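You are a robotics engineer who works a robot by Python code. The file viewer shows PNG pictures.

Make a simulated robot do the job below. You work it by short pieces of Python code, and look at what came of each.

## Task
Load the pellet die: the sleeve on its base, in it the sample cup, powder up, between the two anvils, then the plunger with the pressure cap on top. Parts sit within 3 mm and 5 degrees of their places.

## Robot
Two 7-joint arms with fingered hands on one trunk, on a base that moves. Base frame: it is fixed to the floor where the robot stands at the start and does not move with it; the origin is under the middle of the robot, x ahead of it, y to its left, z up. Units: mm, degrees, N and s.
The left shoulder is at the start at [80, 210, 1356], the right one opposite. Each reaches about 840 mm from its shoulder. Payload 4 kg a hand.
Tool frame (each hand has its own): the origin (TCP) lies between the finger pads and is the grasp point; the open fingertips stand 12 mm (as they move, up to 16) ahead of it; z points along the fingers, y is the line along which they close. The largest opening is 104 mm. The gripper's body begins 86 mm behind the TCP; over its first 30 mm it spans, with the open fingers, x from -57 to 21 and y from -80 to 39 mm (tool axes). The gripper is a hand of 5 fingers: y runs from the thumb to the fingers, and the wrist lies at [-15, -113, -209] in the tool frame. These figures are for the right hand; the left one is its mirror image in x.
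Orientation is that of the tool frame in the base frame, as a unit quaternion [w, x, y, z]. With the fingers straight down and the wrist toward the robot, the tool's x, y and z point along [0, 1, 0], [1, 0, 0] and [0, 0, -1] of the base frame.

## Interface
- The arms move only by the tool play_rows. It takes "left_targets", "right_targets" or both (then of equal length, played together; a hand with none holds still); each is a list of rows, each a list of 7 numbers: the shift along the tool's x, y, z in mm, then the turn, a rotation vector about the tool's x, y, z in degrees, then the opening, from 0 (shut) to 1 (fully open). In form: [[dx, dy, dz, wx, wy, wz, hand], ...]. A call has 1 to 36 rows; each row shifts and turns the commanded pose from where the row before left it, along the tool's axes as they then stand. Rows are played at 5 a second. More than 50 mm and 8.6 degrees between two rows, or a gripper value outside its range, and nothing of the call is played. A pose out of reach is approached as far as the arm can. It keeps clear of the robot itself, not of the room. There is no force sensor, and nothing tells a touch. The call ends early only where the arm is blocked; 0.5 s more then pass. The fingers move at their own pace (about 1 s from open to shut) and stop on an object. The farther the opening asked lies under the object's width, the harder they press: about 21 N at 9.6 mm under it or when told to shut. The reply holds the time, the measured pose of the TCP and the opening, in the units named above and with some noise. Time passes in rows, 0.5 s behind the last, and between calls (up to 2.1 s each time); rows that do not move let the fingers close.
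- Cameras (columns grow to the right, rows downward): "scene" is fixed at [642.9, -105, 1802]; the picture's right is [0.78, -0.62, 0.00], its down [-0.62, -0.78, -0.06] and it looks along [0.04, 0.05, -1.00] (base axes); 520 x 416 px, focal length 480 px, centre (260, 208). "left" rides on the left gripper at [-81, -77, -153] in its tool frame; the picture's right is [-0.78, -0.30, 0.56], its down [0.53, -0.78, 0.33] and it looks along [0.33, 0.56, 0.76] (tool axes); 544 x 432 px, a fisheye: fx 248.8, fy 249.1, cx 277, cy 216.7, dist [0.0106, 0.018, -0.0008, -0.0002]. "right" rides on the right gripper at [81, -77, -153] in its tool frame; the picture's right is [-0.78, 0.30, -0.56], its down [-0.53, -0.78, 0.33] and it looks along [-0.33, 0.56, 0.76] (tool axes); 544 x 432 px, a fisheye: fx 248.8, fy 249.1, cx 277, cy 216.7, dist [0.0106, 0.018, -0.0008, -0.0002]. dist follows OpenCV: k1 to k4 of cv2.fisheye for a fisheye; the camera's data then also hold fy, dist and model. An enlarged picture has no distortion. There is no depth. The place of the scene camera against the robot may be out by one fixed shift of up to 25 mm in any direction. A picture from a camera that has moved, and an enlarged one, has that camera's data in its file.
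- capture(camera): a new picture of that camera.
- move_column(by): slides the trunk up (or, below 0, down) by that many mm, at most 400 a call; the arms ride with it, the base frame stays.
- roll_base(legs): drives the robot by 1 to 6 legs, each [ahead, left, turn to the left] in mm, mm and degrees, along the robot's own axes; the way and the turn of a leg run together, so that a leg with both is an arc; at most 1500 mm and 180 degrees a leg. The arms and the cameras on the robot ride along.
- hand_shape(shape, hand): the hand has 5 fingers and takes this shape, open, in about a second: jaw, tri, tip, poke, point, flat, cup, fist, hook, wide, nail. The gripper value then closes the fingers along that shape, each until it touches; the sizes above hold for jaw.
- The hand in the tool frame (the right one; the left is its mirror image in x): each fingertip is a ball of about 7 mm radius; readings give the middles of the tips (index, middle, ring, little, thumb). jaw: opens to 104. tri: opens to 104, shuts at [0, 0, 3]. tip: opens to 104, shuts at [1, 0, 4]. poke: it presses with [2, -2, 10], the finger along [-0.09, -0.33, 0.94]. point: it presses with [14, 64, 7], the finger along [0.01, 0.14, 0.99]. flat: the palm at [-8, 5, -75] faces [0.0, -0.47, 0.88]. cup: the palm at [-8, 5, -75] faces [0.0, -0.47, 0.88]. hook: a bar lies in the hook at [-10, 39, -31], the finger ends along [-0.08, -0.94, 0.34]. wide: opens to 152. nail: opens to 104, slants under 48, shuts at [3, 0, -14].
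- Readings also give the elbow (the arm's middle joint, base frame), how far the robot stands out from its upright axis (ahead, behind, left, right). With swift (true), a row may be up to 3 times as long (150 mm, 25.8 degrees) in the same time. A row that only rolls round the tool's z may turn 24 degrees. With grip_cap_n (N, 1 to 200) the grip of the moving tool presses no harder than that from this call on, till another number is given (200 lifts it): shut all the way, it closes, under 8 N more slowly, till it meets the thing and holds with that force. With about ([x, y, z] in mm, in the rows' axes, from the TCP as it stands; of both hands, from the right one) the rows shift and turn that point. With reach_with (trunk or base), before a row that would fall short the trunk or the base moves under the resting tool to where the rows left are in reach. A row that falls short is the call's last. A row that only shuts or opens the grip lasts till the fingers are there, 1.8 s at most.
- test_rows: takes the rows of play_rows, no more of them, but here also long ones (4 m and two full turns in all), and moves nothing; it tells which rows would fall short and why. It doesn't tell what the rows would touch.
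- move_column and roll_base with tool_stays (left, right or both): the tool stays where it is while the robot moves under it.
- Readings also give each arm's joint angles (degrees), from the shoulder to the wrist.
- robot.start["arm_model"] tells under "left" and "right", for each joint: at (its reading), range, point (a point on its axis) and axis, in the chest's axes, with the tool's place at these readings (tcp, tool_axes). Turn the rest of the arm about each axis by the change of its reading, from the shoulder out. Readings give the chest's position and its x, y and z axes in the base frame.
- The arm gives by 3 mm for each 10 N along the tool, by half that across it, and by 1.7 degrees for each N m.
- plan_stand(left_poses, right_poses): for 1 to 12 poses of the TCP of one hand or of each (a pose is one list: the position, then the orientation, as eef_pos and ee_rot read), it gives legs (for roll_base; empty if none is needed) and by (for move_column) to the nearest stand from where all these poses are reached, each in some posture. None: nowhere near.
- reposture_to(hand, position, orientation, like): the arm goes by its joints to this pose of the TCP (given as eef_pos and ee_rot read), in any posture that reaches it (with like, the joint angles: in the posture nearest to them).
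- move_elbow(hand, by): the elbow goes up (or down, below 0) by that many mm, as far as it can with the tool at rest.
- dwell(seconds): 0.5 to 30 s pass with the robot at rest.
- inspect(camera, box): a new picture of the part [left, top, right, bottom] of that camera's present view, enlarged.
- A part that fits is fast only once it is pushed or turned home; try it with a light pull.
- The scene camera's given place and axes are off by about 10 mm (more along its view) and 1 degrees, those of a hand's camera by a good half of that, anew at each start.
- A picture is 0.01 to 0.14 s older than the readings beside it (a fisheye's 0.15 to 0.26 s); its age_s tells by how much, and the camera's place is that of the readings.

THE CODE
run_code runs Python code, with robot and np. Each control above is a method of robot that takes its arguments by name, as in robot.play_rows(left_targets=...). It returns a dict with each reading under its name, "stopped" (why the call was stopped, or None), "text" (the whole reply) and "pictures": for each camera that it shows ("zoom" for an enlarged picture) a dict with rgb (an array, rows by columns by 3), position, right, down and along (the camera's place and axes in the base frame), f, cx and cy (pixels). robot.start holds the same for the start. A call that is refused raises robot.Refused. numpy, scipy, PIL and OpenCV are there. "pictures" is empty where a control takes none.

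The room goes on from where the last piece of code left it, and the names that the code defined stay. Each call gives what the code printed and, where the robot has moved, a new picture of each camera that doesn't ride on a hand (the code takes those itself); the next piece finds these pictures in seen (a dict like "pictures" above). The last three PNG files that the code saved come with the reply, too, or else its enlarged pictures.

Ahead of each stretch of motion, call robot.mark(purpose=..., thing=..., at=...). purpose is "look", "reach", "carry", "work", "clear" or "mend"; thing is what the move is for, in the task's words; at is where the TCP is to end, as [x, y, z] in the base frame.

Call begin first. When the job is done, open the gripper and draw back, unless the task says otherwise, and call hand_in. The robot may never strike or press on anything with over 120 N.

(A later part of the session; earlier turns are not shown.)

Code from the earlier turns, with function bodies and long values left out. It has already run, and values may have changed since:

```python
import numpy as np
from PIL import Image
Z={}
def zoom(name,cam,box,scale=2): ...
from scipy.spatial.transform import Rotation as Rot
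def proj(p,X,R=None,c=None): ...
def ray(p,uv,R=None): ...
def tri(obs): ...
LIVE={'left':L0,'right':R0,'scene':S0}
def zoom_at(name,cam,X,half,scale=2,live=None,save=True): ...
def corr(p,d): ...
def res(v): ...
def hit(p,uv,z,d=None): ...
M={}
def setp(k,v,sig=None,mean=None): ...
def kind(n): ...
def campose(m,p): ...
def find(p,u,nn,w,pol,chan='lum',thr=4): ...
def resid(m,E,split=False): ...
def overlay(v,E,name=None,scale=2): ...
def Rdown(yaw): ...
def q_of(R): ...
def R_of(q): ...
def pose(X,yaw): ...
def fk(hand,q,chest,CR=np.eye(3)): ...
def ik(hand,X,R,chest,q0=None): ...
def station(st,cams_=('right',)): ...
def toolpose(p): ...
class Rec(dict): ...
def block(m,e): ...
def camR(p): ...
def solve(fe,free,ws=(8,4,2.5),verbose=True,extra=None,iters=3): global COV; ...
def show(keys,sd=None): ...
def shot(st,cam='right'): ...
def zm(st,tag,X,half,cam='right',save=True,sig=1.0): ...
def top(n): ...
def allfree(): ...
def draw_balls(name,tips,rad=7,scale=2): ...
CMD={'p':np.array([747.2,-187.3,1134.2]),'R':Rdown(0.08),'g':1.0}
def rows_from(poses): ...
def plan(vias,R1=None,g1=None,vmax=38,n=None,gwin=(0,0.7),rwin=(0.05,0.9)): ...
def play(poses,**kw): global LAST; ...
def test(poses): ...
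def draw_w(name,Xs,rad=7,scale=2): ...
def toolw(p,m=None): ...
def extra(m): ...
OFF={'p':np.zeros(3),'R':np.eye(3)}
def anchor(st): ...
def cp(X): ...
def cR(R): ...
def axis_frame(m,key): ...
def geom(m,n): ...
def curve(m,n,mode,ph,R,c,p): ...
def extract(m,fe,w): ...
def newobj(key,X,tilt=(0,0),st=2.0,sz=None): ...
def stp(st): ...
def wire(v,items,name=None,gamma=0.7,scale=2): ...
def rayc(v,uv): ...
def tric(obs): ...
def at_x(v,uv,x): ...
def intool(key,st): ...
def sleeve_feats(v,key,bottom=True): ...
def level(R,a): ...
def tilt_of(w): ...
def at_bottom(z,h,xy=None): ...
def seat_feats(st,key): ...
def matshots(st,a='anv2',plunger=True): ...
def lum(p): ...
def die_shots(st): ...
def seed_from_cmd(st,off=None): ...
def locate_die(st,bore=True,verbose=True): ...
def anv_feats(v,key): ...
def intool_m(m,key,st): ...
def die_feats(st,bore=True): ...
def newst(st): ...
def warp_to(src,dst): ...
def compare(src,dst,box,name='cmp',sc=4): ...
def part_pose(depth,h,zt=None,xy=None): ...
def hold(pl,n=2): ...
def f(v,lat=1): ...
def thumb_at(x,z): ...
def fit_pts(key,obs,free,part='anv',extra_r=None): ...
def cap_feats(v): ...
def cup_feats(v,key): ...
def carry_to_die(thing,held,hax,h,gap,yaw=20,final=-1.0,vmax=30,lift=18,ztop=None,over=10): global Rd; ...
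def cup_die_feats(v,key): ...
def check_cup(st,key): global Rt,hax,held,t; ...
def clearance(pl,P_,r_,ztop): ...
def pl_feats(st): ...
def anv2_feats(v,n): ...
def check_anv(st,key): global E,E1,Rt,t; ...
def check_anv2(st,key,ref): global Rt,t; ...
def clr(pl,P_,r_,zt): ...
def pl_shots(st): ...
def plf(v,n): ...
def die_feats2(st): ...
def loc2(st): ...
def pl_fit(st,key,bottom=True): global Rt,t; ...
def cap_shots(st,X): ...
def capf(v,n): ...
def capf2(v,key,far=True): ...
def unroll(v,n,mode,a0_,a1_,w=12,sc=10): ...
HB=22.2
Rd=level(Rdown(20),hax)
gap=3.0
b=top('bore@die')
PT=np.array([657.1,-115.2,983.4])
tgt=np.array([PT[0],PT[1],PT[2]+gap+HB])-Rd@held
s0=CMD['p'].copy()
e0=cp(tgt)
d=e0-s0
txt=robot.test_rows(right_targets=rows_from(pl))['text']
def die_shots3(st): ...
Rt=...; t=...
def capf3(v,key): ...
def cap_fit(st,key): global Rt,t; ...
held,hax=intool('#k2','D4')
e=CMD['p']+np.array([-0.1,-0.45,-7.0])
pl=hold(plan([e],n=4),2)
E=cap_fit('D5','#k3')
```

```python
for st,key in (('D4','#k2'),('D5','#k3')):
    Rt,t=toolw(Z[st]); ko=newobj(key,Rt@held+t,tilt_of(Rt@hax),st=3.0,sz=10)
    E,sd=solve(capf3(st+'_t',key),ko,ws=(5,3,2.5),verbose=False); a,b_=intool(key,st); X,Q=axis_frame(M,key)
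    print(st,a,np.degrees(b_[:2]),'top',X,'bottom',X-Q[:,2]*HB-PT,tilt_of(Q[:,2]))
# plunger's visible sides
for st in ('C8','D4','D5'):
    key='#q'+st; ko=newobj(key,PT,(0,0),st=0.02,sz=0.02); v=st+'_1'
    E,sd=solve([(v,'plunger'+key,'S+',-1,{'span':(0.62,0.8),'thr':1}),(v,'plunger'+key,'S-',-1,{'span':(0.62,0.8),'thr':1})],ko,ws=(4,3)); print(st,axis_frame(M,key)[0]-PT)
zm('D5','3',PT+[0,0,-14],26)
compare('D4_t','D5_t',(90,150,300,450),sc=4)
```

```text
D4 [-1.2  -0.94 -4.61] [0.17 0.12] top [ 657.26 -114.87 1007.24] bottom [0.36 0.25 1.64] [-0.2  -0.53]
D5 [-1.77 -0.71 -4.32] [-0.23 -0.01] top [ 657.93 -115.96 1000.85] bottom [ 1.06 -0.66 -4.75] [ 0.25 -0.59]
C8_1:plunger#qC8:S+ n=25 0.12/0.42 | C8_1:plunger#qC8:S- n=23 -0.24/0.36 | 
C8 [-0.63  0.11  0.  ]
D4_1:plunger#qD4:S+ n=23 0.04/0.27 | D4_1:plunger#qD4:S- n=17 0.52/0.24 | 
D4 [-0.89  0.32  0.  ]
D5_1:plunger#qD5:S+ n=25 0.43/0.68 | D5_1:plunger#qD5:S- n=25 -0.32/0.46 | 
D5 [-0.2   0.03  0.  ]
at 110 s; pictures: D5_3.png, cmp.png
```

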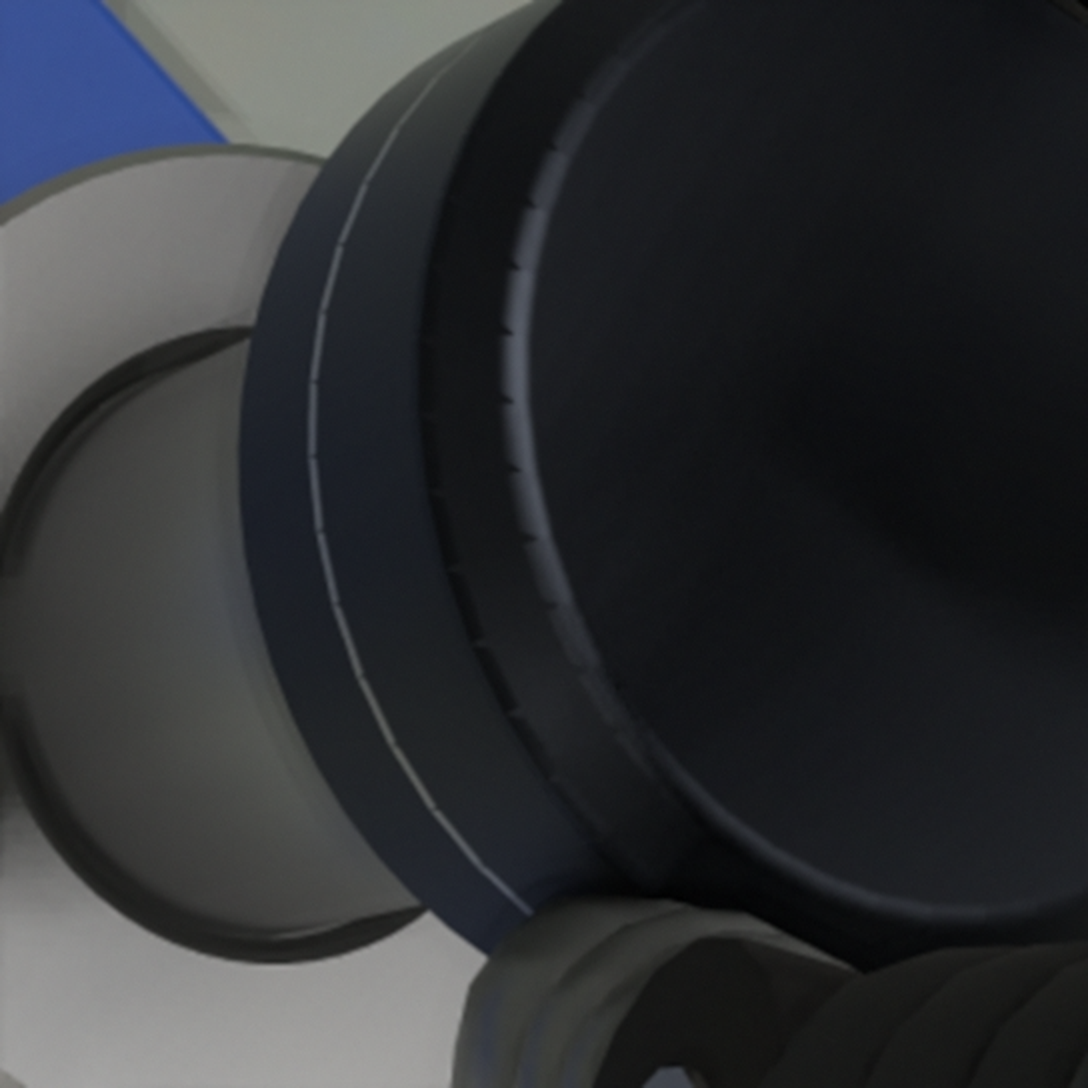

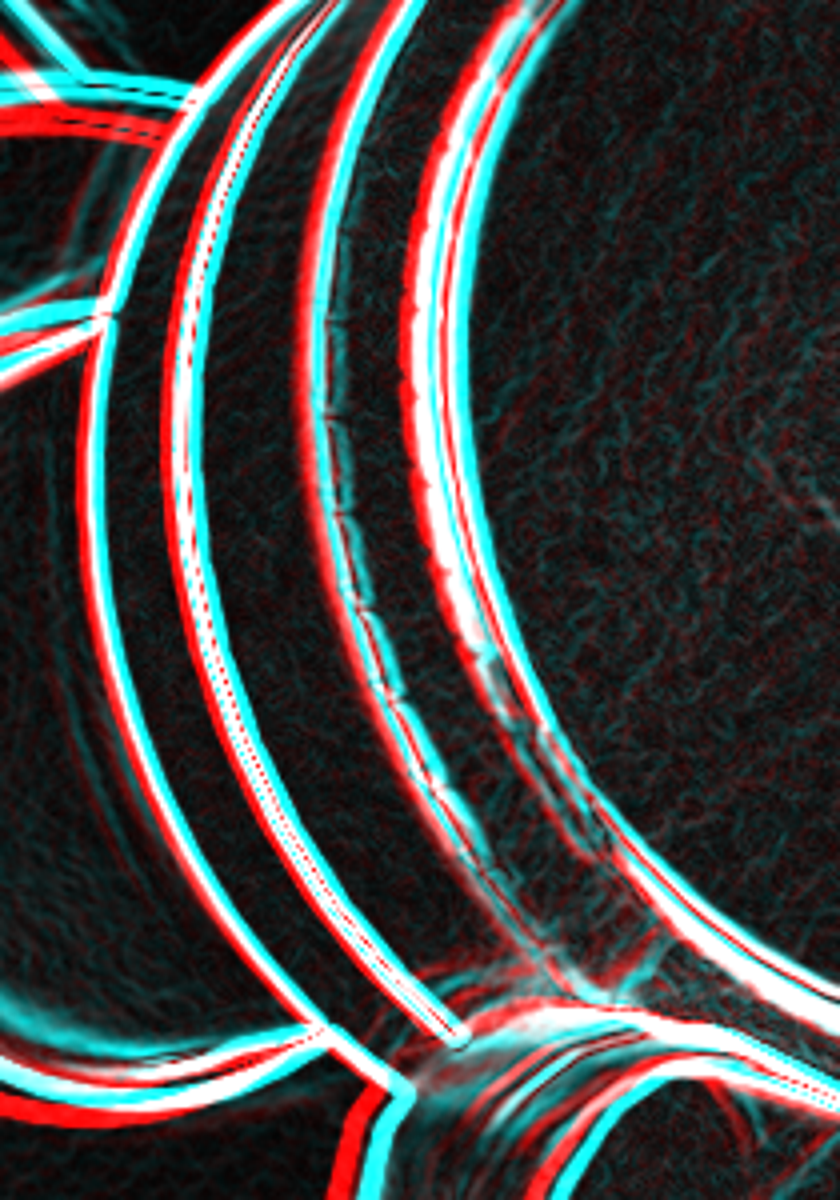

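```python
held=np.array([-1.4,-1.0,-4.9]); hax=np.array([-0.003,0.001,-1.])
e=CMD['p']+np.array([-0.3,0.15,-8.3])
robot.mark(purpose='work',thing='pressure cap',at=[float(v_) for v_ in e+OFF['p']+[0,0,2]])
pl=hold(plan([e],n=5),2); r=play(pl)
die_shots3('D6'); E1=loc2('D6'); E=cap_fit('D6','#k4'); overlay('D6_t',E); compare('D5_t','D6_t',(60,60,480,480),sc=2)
```

```text
t=111.0 rows=7 stopped=None pos=[658.9, -115.7, 990.7] err=[-0.52  0.12  4.6 ] roterr=[ 0.07 -0.07  0.07] open=41.2
  tips [9.8, 27.7, 4.2] [-9.4, 27.7, 4.4] [-0.8, -31.2, 2.8] q [16.3, -16.4, -13.7, 126.6, 11.1, -75.9, -23.9] chest [301.5, 40.5, 1357.7]
D6_2:disc:T n=63 -0.02/0.25 | D6_m:mat:DC n=50 -0.03/0.12 | D6_2:sleeve@die:S- n=25 -0.10/0.11 | D6_2:sleeve@die:S+ n=25 0.02/0.04 | D6_1:sleeve@die:T n=52 -0.27/0.25 | D6_2:sleeve@die:B n=34 0.08/0.08 | D6_1:bore@die:T n=57 0.30/0.31 | 
tool [ 657.79 -114.33  991.04] offset [-1.62  1.49  4.94] rot [-0.04 -0.18 -0.36]
D6_t:cap#k4:C n=30 -0.22/0.35 | D6_t:seama#k4:B n=26 0.22/0.41 | D6_t:seamb#k4:B n=26 0.45/0.39 | D6_t:capb#k4:B n=30 -0.31/0.33 | D6_t:cap#k4:H n=22 -0.08/0.23 | D6_t:cap#k4:C n=14 -0.41/0.25 | 
in tool [-1.41 -0.44 -4.95] [-0.19  0.67] was [-1.4 -1.  -4.9] [-0.17  0.06]
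cap top [ 657.8  -115.81  995.99] bottom-plunger top [ 0.72 -0.63 -9.61] tilt [-0.05 -0.06] | if unchanged [ 0.42 -0.73 -9.67] [ 0.14 -0.64]
at 111 s; pictures: scene, R.png, ov_D6_t.png, cmp.png
```

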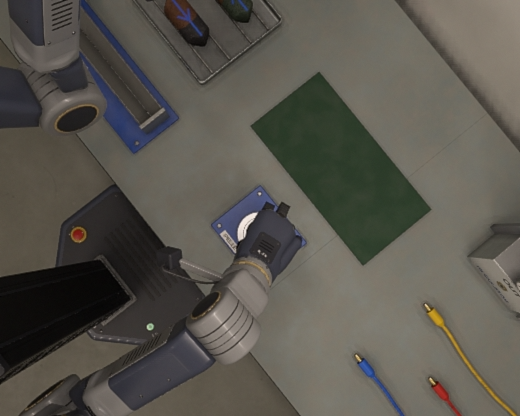

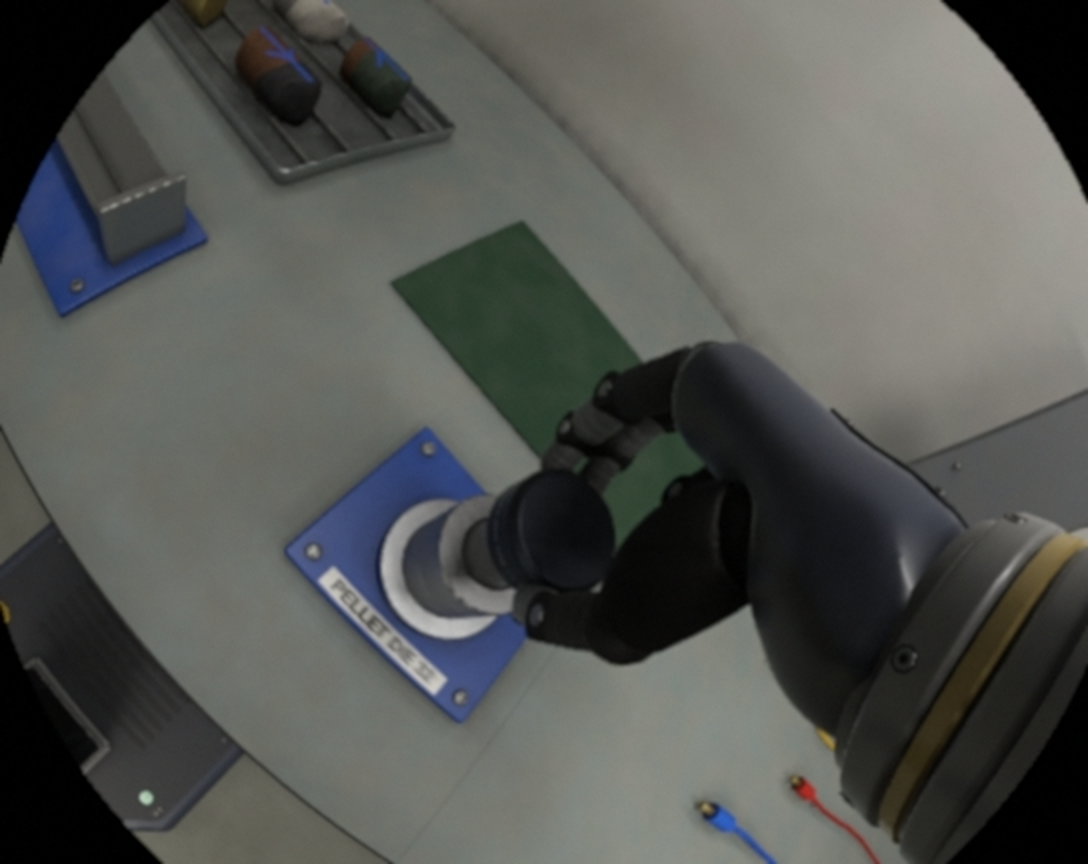

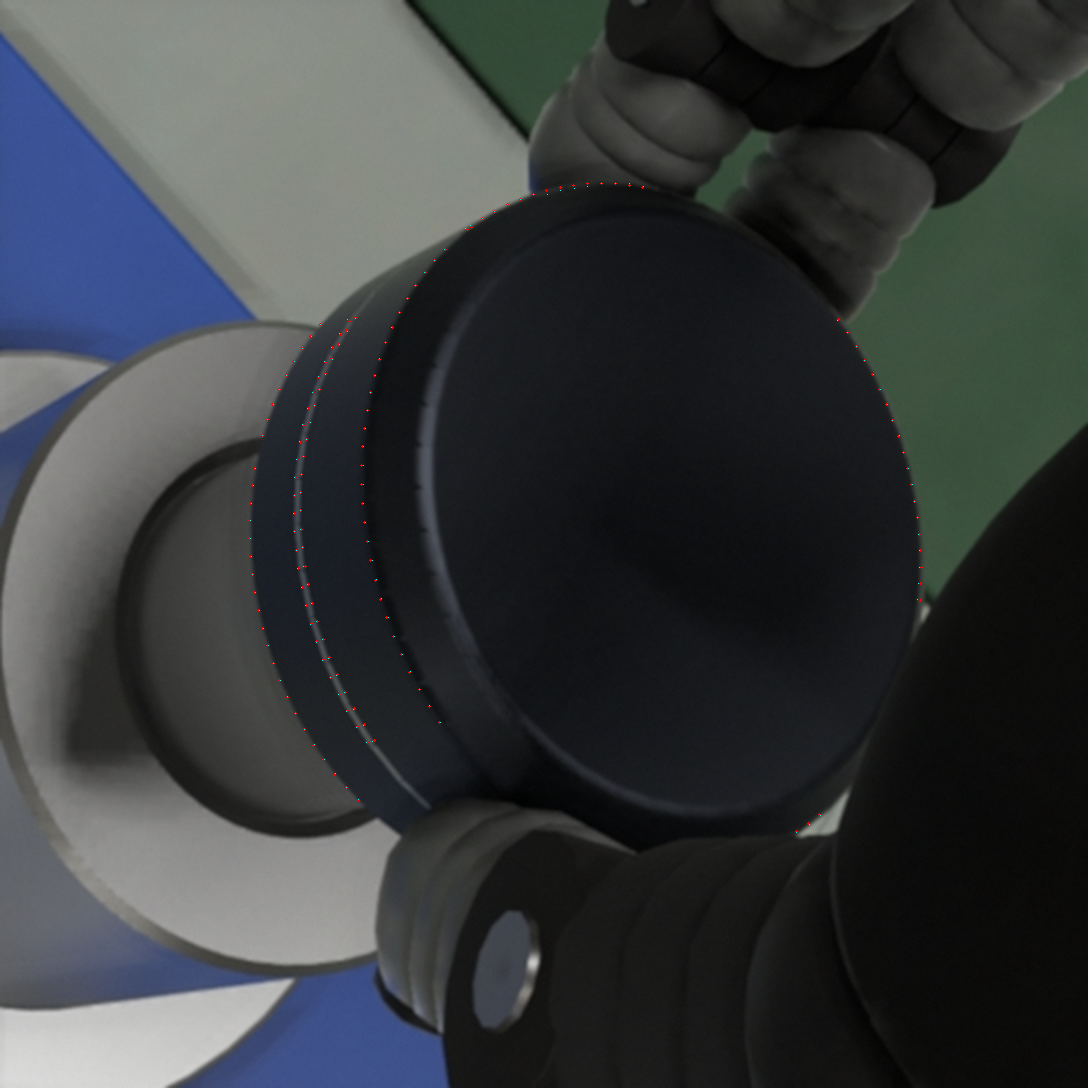

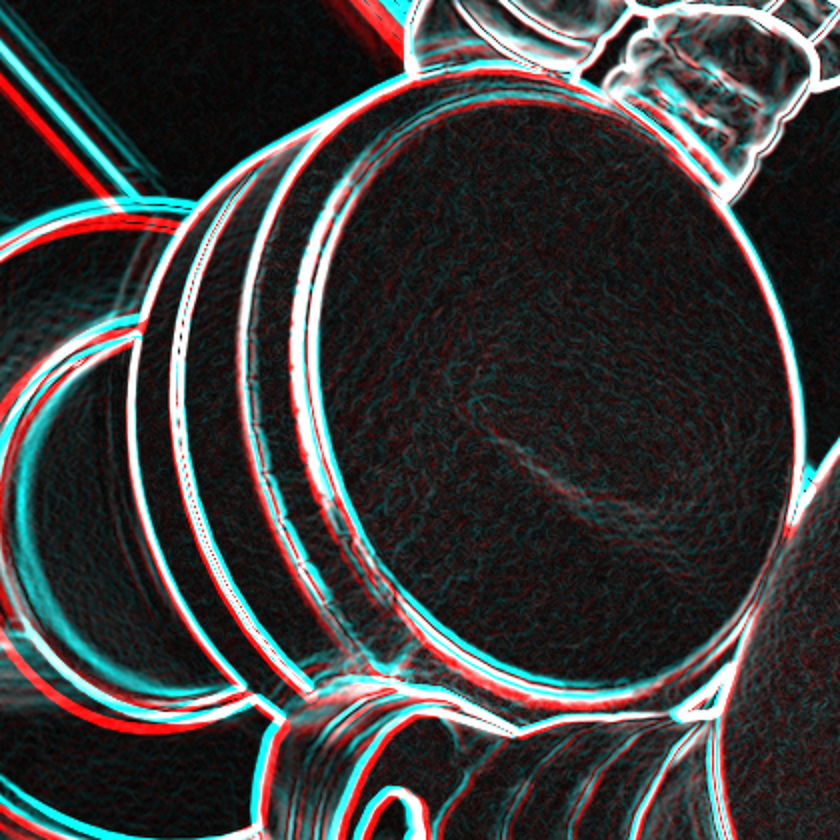

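```python
s0=CMD['p'].copy(); R0_=CMD['R'].copy(); s1=s0+[0,0,2.8]
first=[(s1,R0_,0.0),(s1,R0_,0.72)]
sav=dict(CMD); CMD['p']=s1; CMD['g']=0.72
end=np.array([705,-290,1095.])
pl2=plan([s1+[0,0,22],s1+[2,-8,48],s1+[16,-60,82],end],Rdown(10),g1=1.0,vmax=36,gwin=(0.1,0.7),rwin=(0.3,0.9))
CMD.update(sav)
pl=hold(first+pl2,2)
print(np.array([p_[0] for p_ in pl]).round(0).tolist()); OFF['p']=np.array([-1.8,1.6,1.5]); print(clr(pl[1:],np.array([657.5,-115.5]),25,996.0))
txt=robot.test_rows(right_targets=rows_from(pl))['text']; print(txt[:200])
if txt.startswith('every row is in reach'):
    robot.mark(purpose='clear',thing='pressure cap',at=[float(v_) for v_ in end+OFF['p']])
    r=play(pl)
    st='D7'; p=shot(st); Image.fromarray(p['rgb']).resize((1088,864),Image.LANCZOS).save('R.png'); seed_from_cmd(st)
    zm(st,'t',[657.1,-115.1,945],58,sig=1.0); zm(st,'m',[850,-60,861],(100,100),save=False)
    LIVE['scene']=dict(robot.capture(camera='scene')['pictures']['scene'],cam='scene'); zm('D7','S',top('bore@die'),(43,35),cam='scene')
```

```text
[[659.0, -116.0, 989.0], [659.0, -116.0, 989.0], [659.0, -116.0, 995.0], [659.0, -116.0, 1013.0], [662.0, -124.0, 1038.0], [668.0, -148.0, 1058.0], [676.0, -179.0, 1072.0], [685.0, -211.0, 1082.0], [692.0, -241.0, 1090.0], [699.0, -266.0, 1094.0], [703.0, -284.0, 1095.0], [705.0, -290.0, 1095.0], [705.0, -290.0, 1095.0], [705.0, -290.0, 1095.0]]
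[11, 11, 18, 38, 58, 81, 107, 135, 157, 172, 177, 177, 177]
every row is in reach
right fingertips at the last pose, as now bent (base frame): [[728.0, -275.0, 1092.0], [731.0, -293.0, 1092.0], [704.0, -314.0, 1161.0], [704.0, -326.0, 1166.0], [673.0, -294.0, 
t=115.1 rows=14 stopped=None pos=[703.0, -290.1, 1095.1] err=[-2.  -0.1  0.1] roterr=[ 0.25 -0.06 -0.02] open=103.6
  tips [7.5, 58.6, 3.4] [-9.5, 58.5, 3.8] [0.3, -59.9, 1.7] q [33.5, 19.0, 3.0, 119.7, 26.8, -109.3, -30.8] chest [302.5, 39.9, 1357.6]
at 115 s; pictures: scene, R.png, D7_t.png, D7_S.png
```

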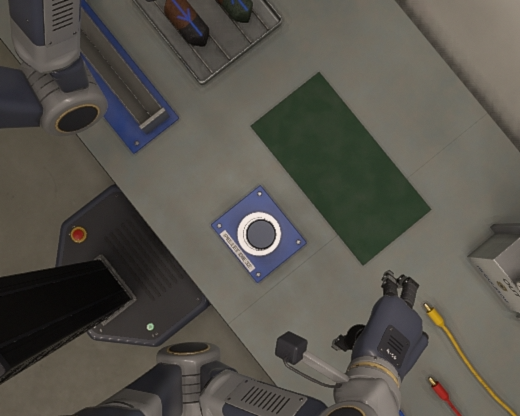

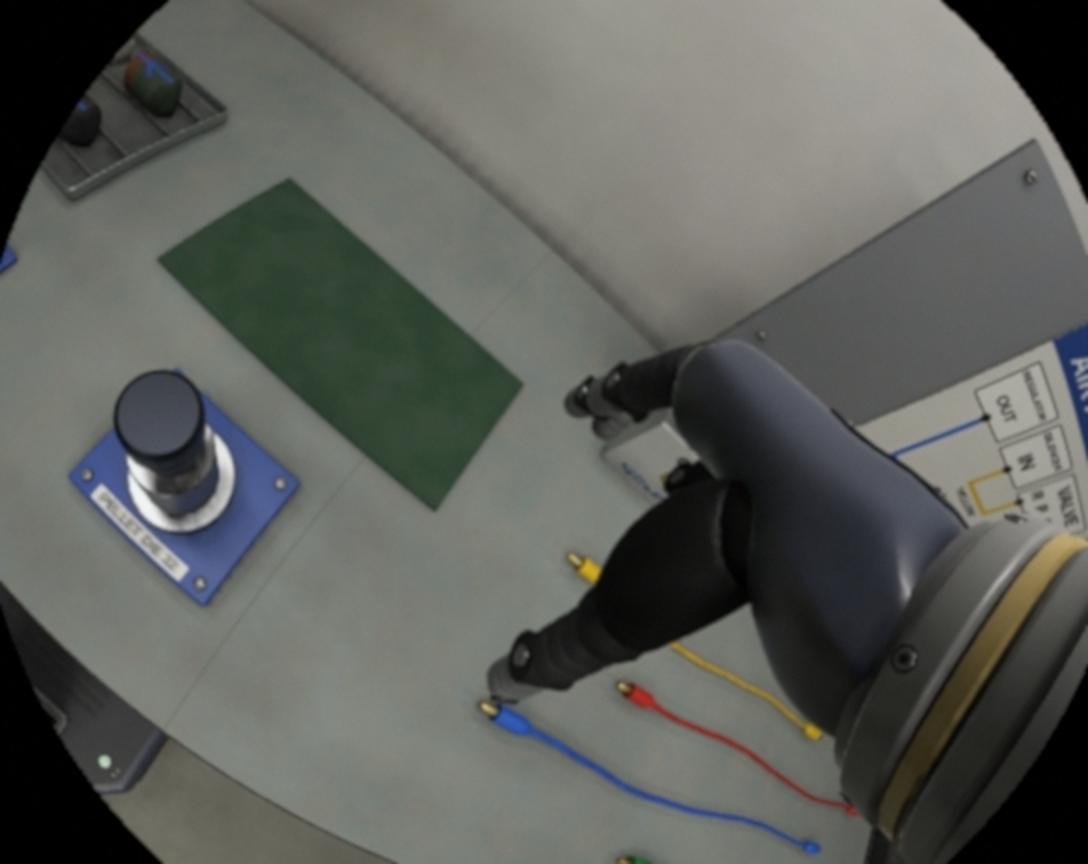

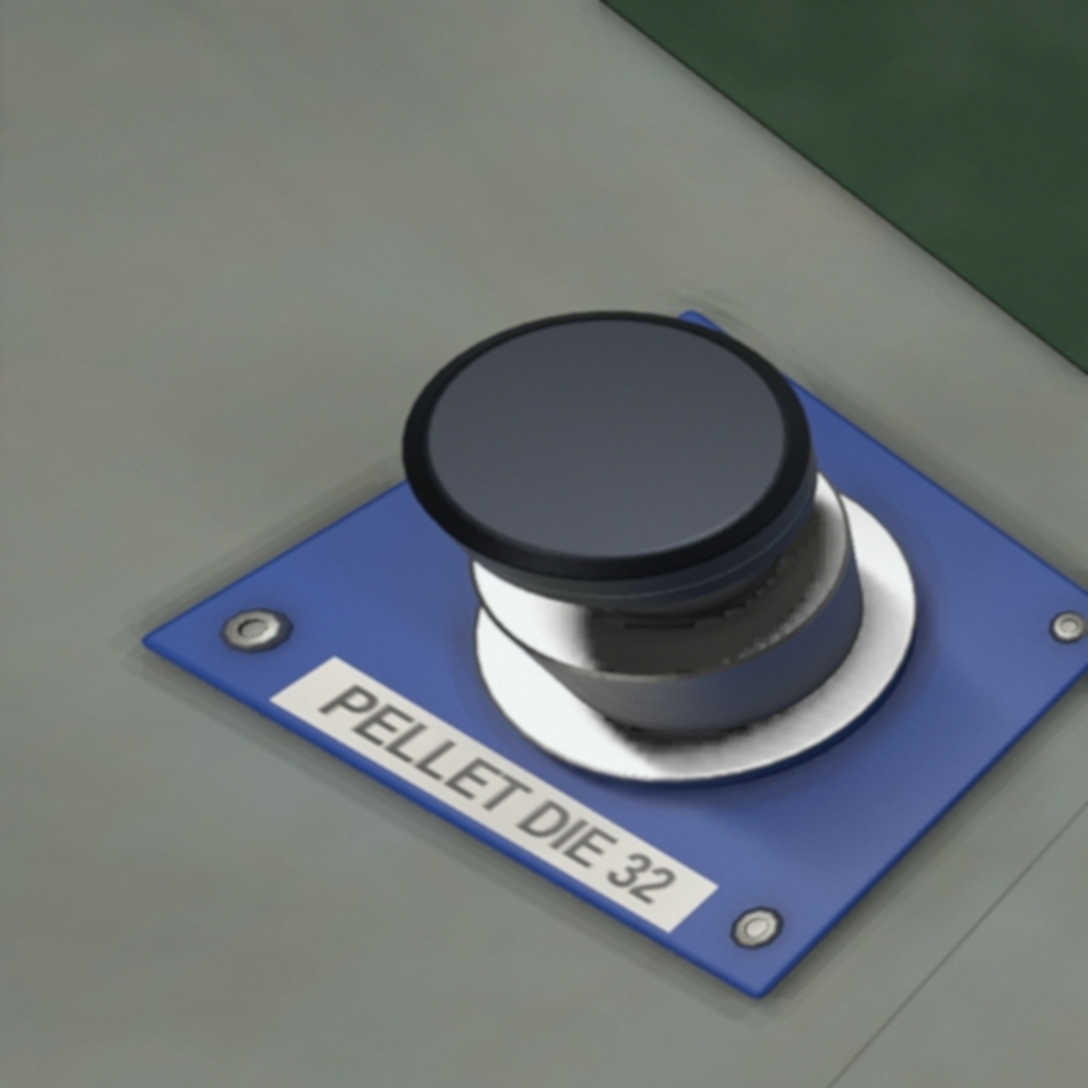

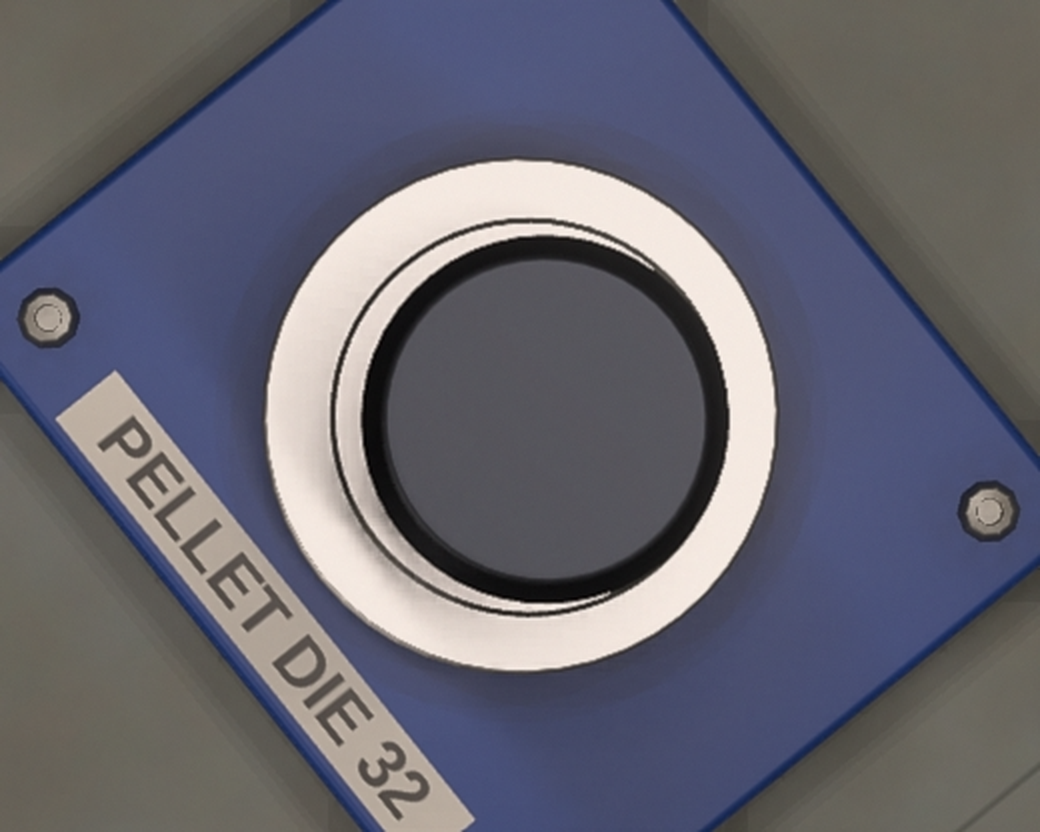

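```python
st='D7'; v='D7_t'; s_='sleeve@die'
F=[(v,'disc','T',-1,{'arc':[(-95,-15),(15,95)],'step':3}),(st+'_m','mat','DC',0,{'n':50}),(v,s_,'T',-1,{'arc':[(-75,-25)],'step':3}),(v,s_,'B',1,{'arc':[(-70,-30),(15,70)],'step':3})]
E1,sd=solve(F,stp(st),ws=(12,6,3))
key='#k5'; ko=newobj(key,[657.7,-115.7,996.0],(0,0),st=5.0,sz=10); n='cap'+key
F=[(v,n,'C',1,{'arc':[(-60,300)],'step':3,'thr':2}),(v,n,'T',-1,{'arc':[(0,360)],'step':4,'thr':2,'w':.7}),('D7_S',n,'C',1,{'arc':[(90,270)],'step':3})]
E,sd=solve([F[0],F[2]],ko,ws=(6,4,3)); X,Q=axis_frame(M,key); print('cap top',X,'off axis',X[:2]-top('bore@die')[:2],'tilt',tilt_of(Q[:,2]),sd)
overlay(v,E+E1)
Mb=dict(M); E,sd=solve([('D7_S',s_,'T',-1,{'arc':[(-80,80)],'step':3}),('D7_S',s_,'C',1,{'arc':[(-80,80)],'step':3})],[s_+'.x',s_+'.y'],ws=(4,3)); print('sleeve - base',M[s_+'.x']-M['boss.x'],M[s_+'.y']-M['boss.y']); M.update(Mb)
a=robot.start['pictures']['scene']['rgb']; b_=LIVE['scene']['rgb']
Image.fromarray(np.hstack([a,b_])).resize((1560,624),Image.LANCZOS).save('ba.png')
```

```text
D7_t:disc:T n=54 0.07/0.23 | D7_m:mat:DC n=50 -0.02/0.03 | D7_t:sleeve@die:T n=10 -0.02/0.07 | D7_t:sleeve@die:B n=23 -0.49/0.82 | 
D7_t:cap#k5:C n=119 -0.09/0.15 | D7_S:cap#k5:C n=56 0.47/0.56 | 
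cap top [ 657.78 -115.79  995.95] off axis [ 0.68 -0.66] tilt [0.03 0.29] {'#k5.x': np.float64(0.05499553184875777), '#k5.y': np.float64(0.060531178762104516), '#k5.z': np.float64(0.174779251549836), '#k5.tx': np.float64(0.31338923475085023), '#k5.ty': np.float64(0.4327299443204392)}
D7_S:sleeve@die:T n=54 0.11/0.13 | D7_S:sleeve@die:C n=54 -0.15/0.14 | 
sleeve - base 0.17132923054680305 -0.25118811084271897
at 115 s; pictures: ov_D7_t.png, ba.png
```

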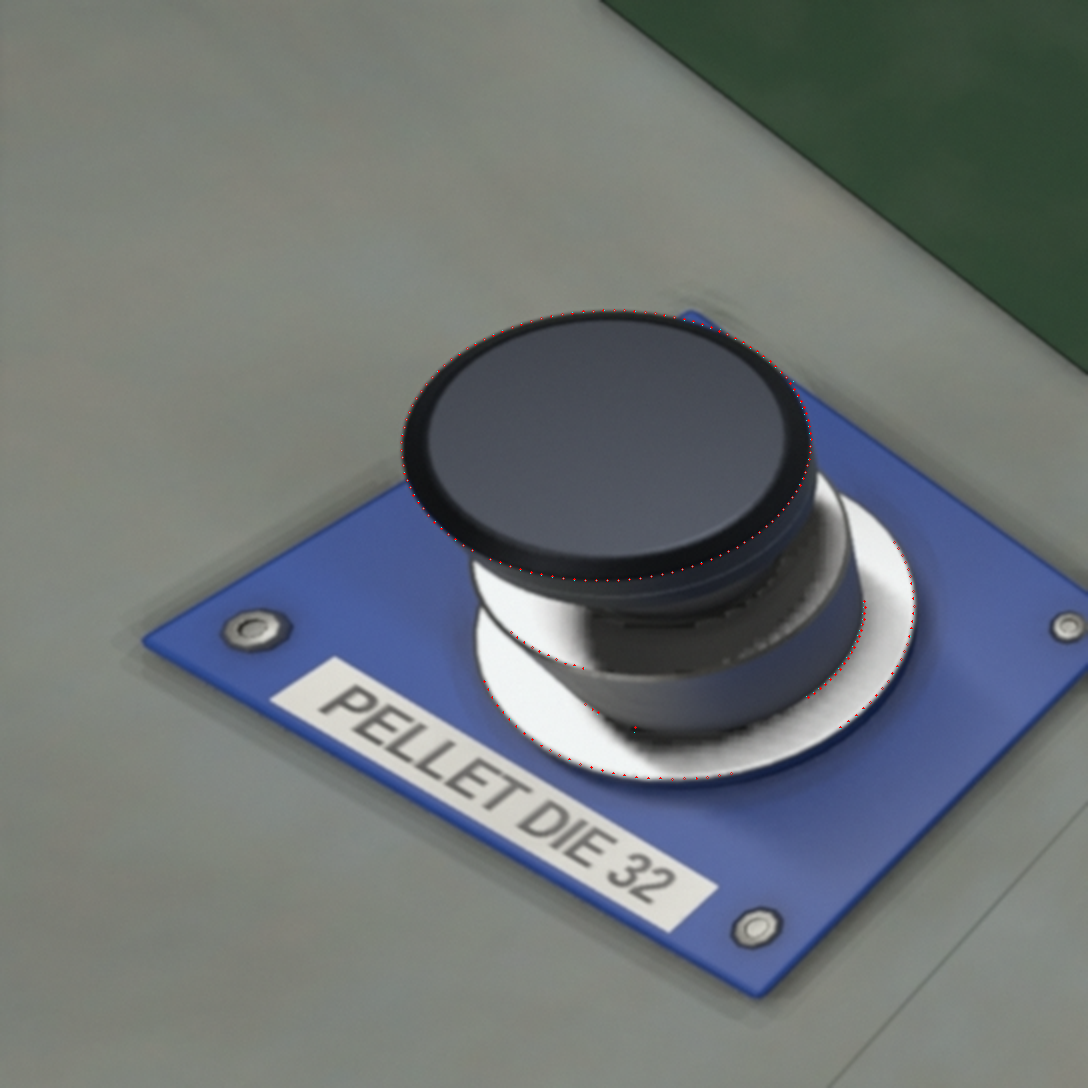

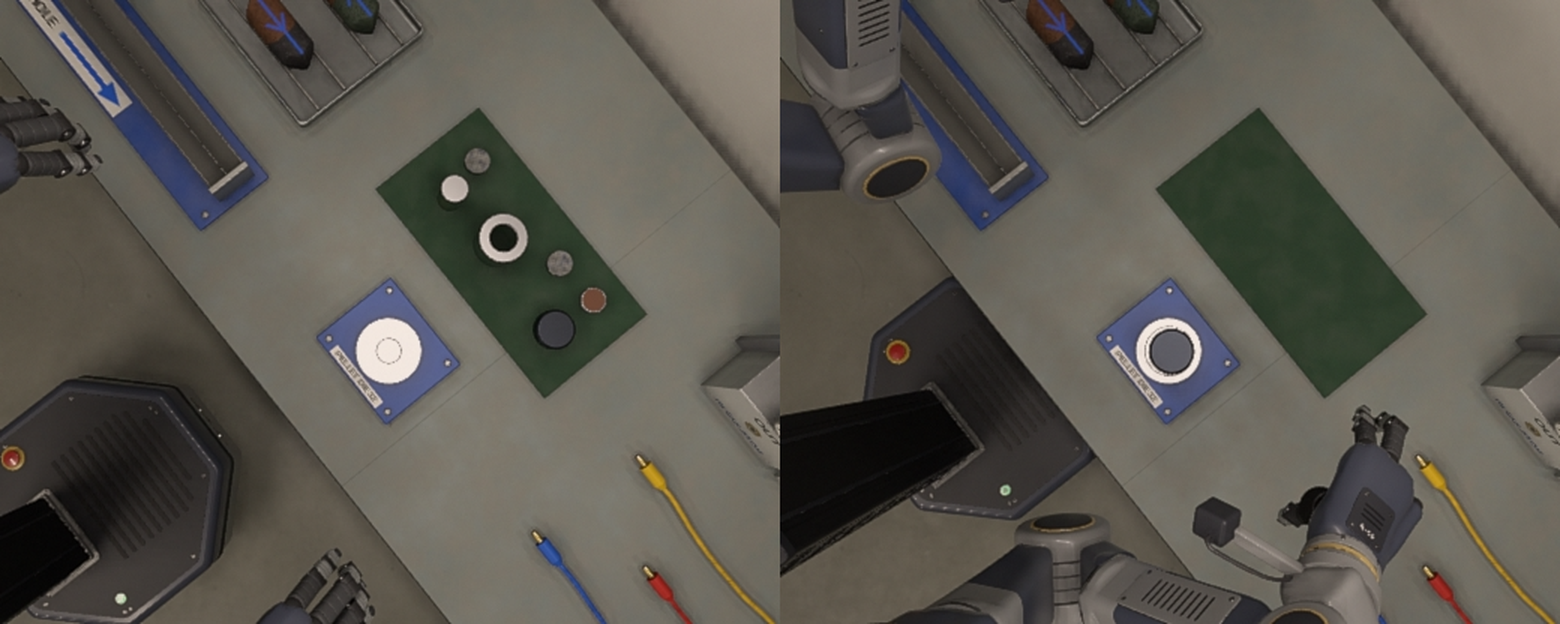

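Request:
hand_in()

```text
Handed in.
```

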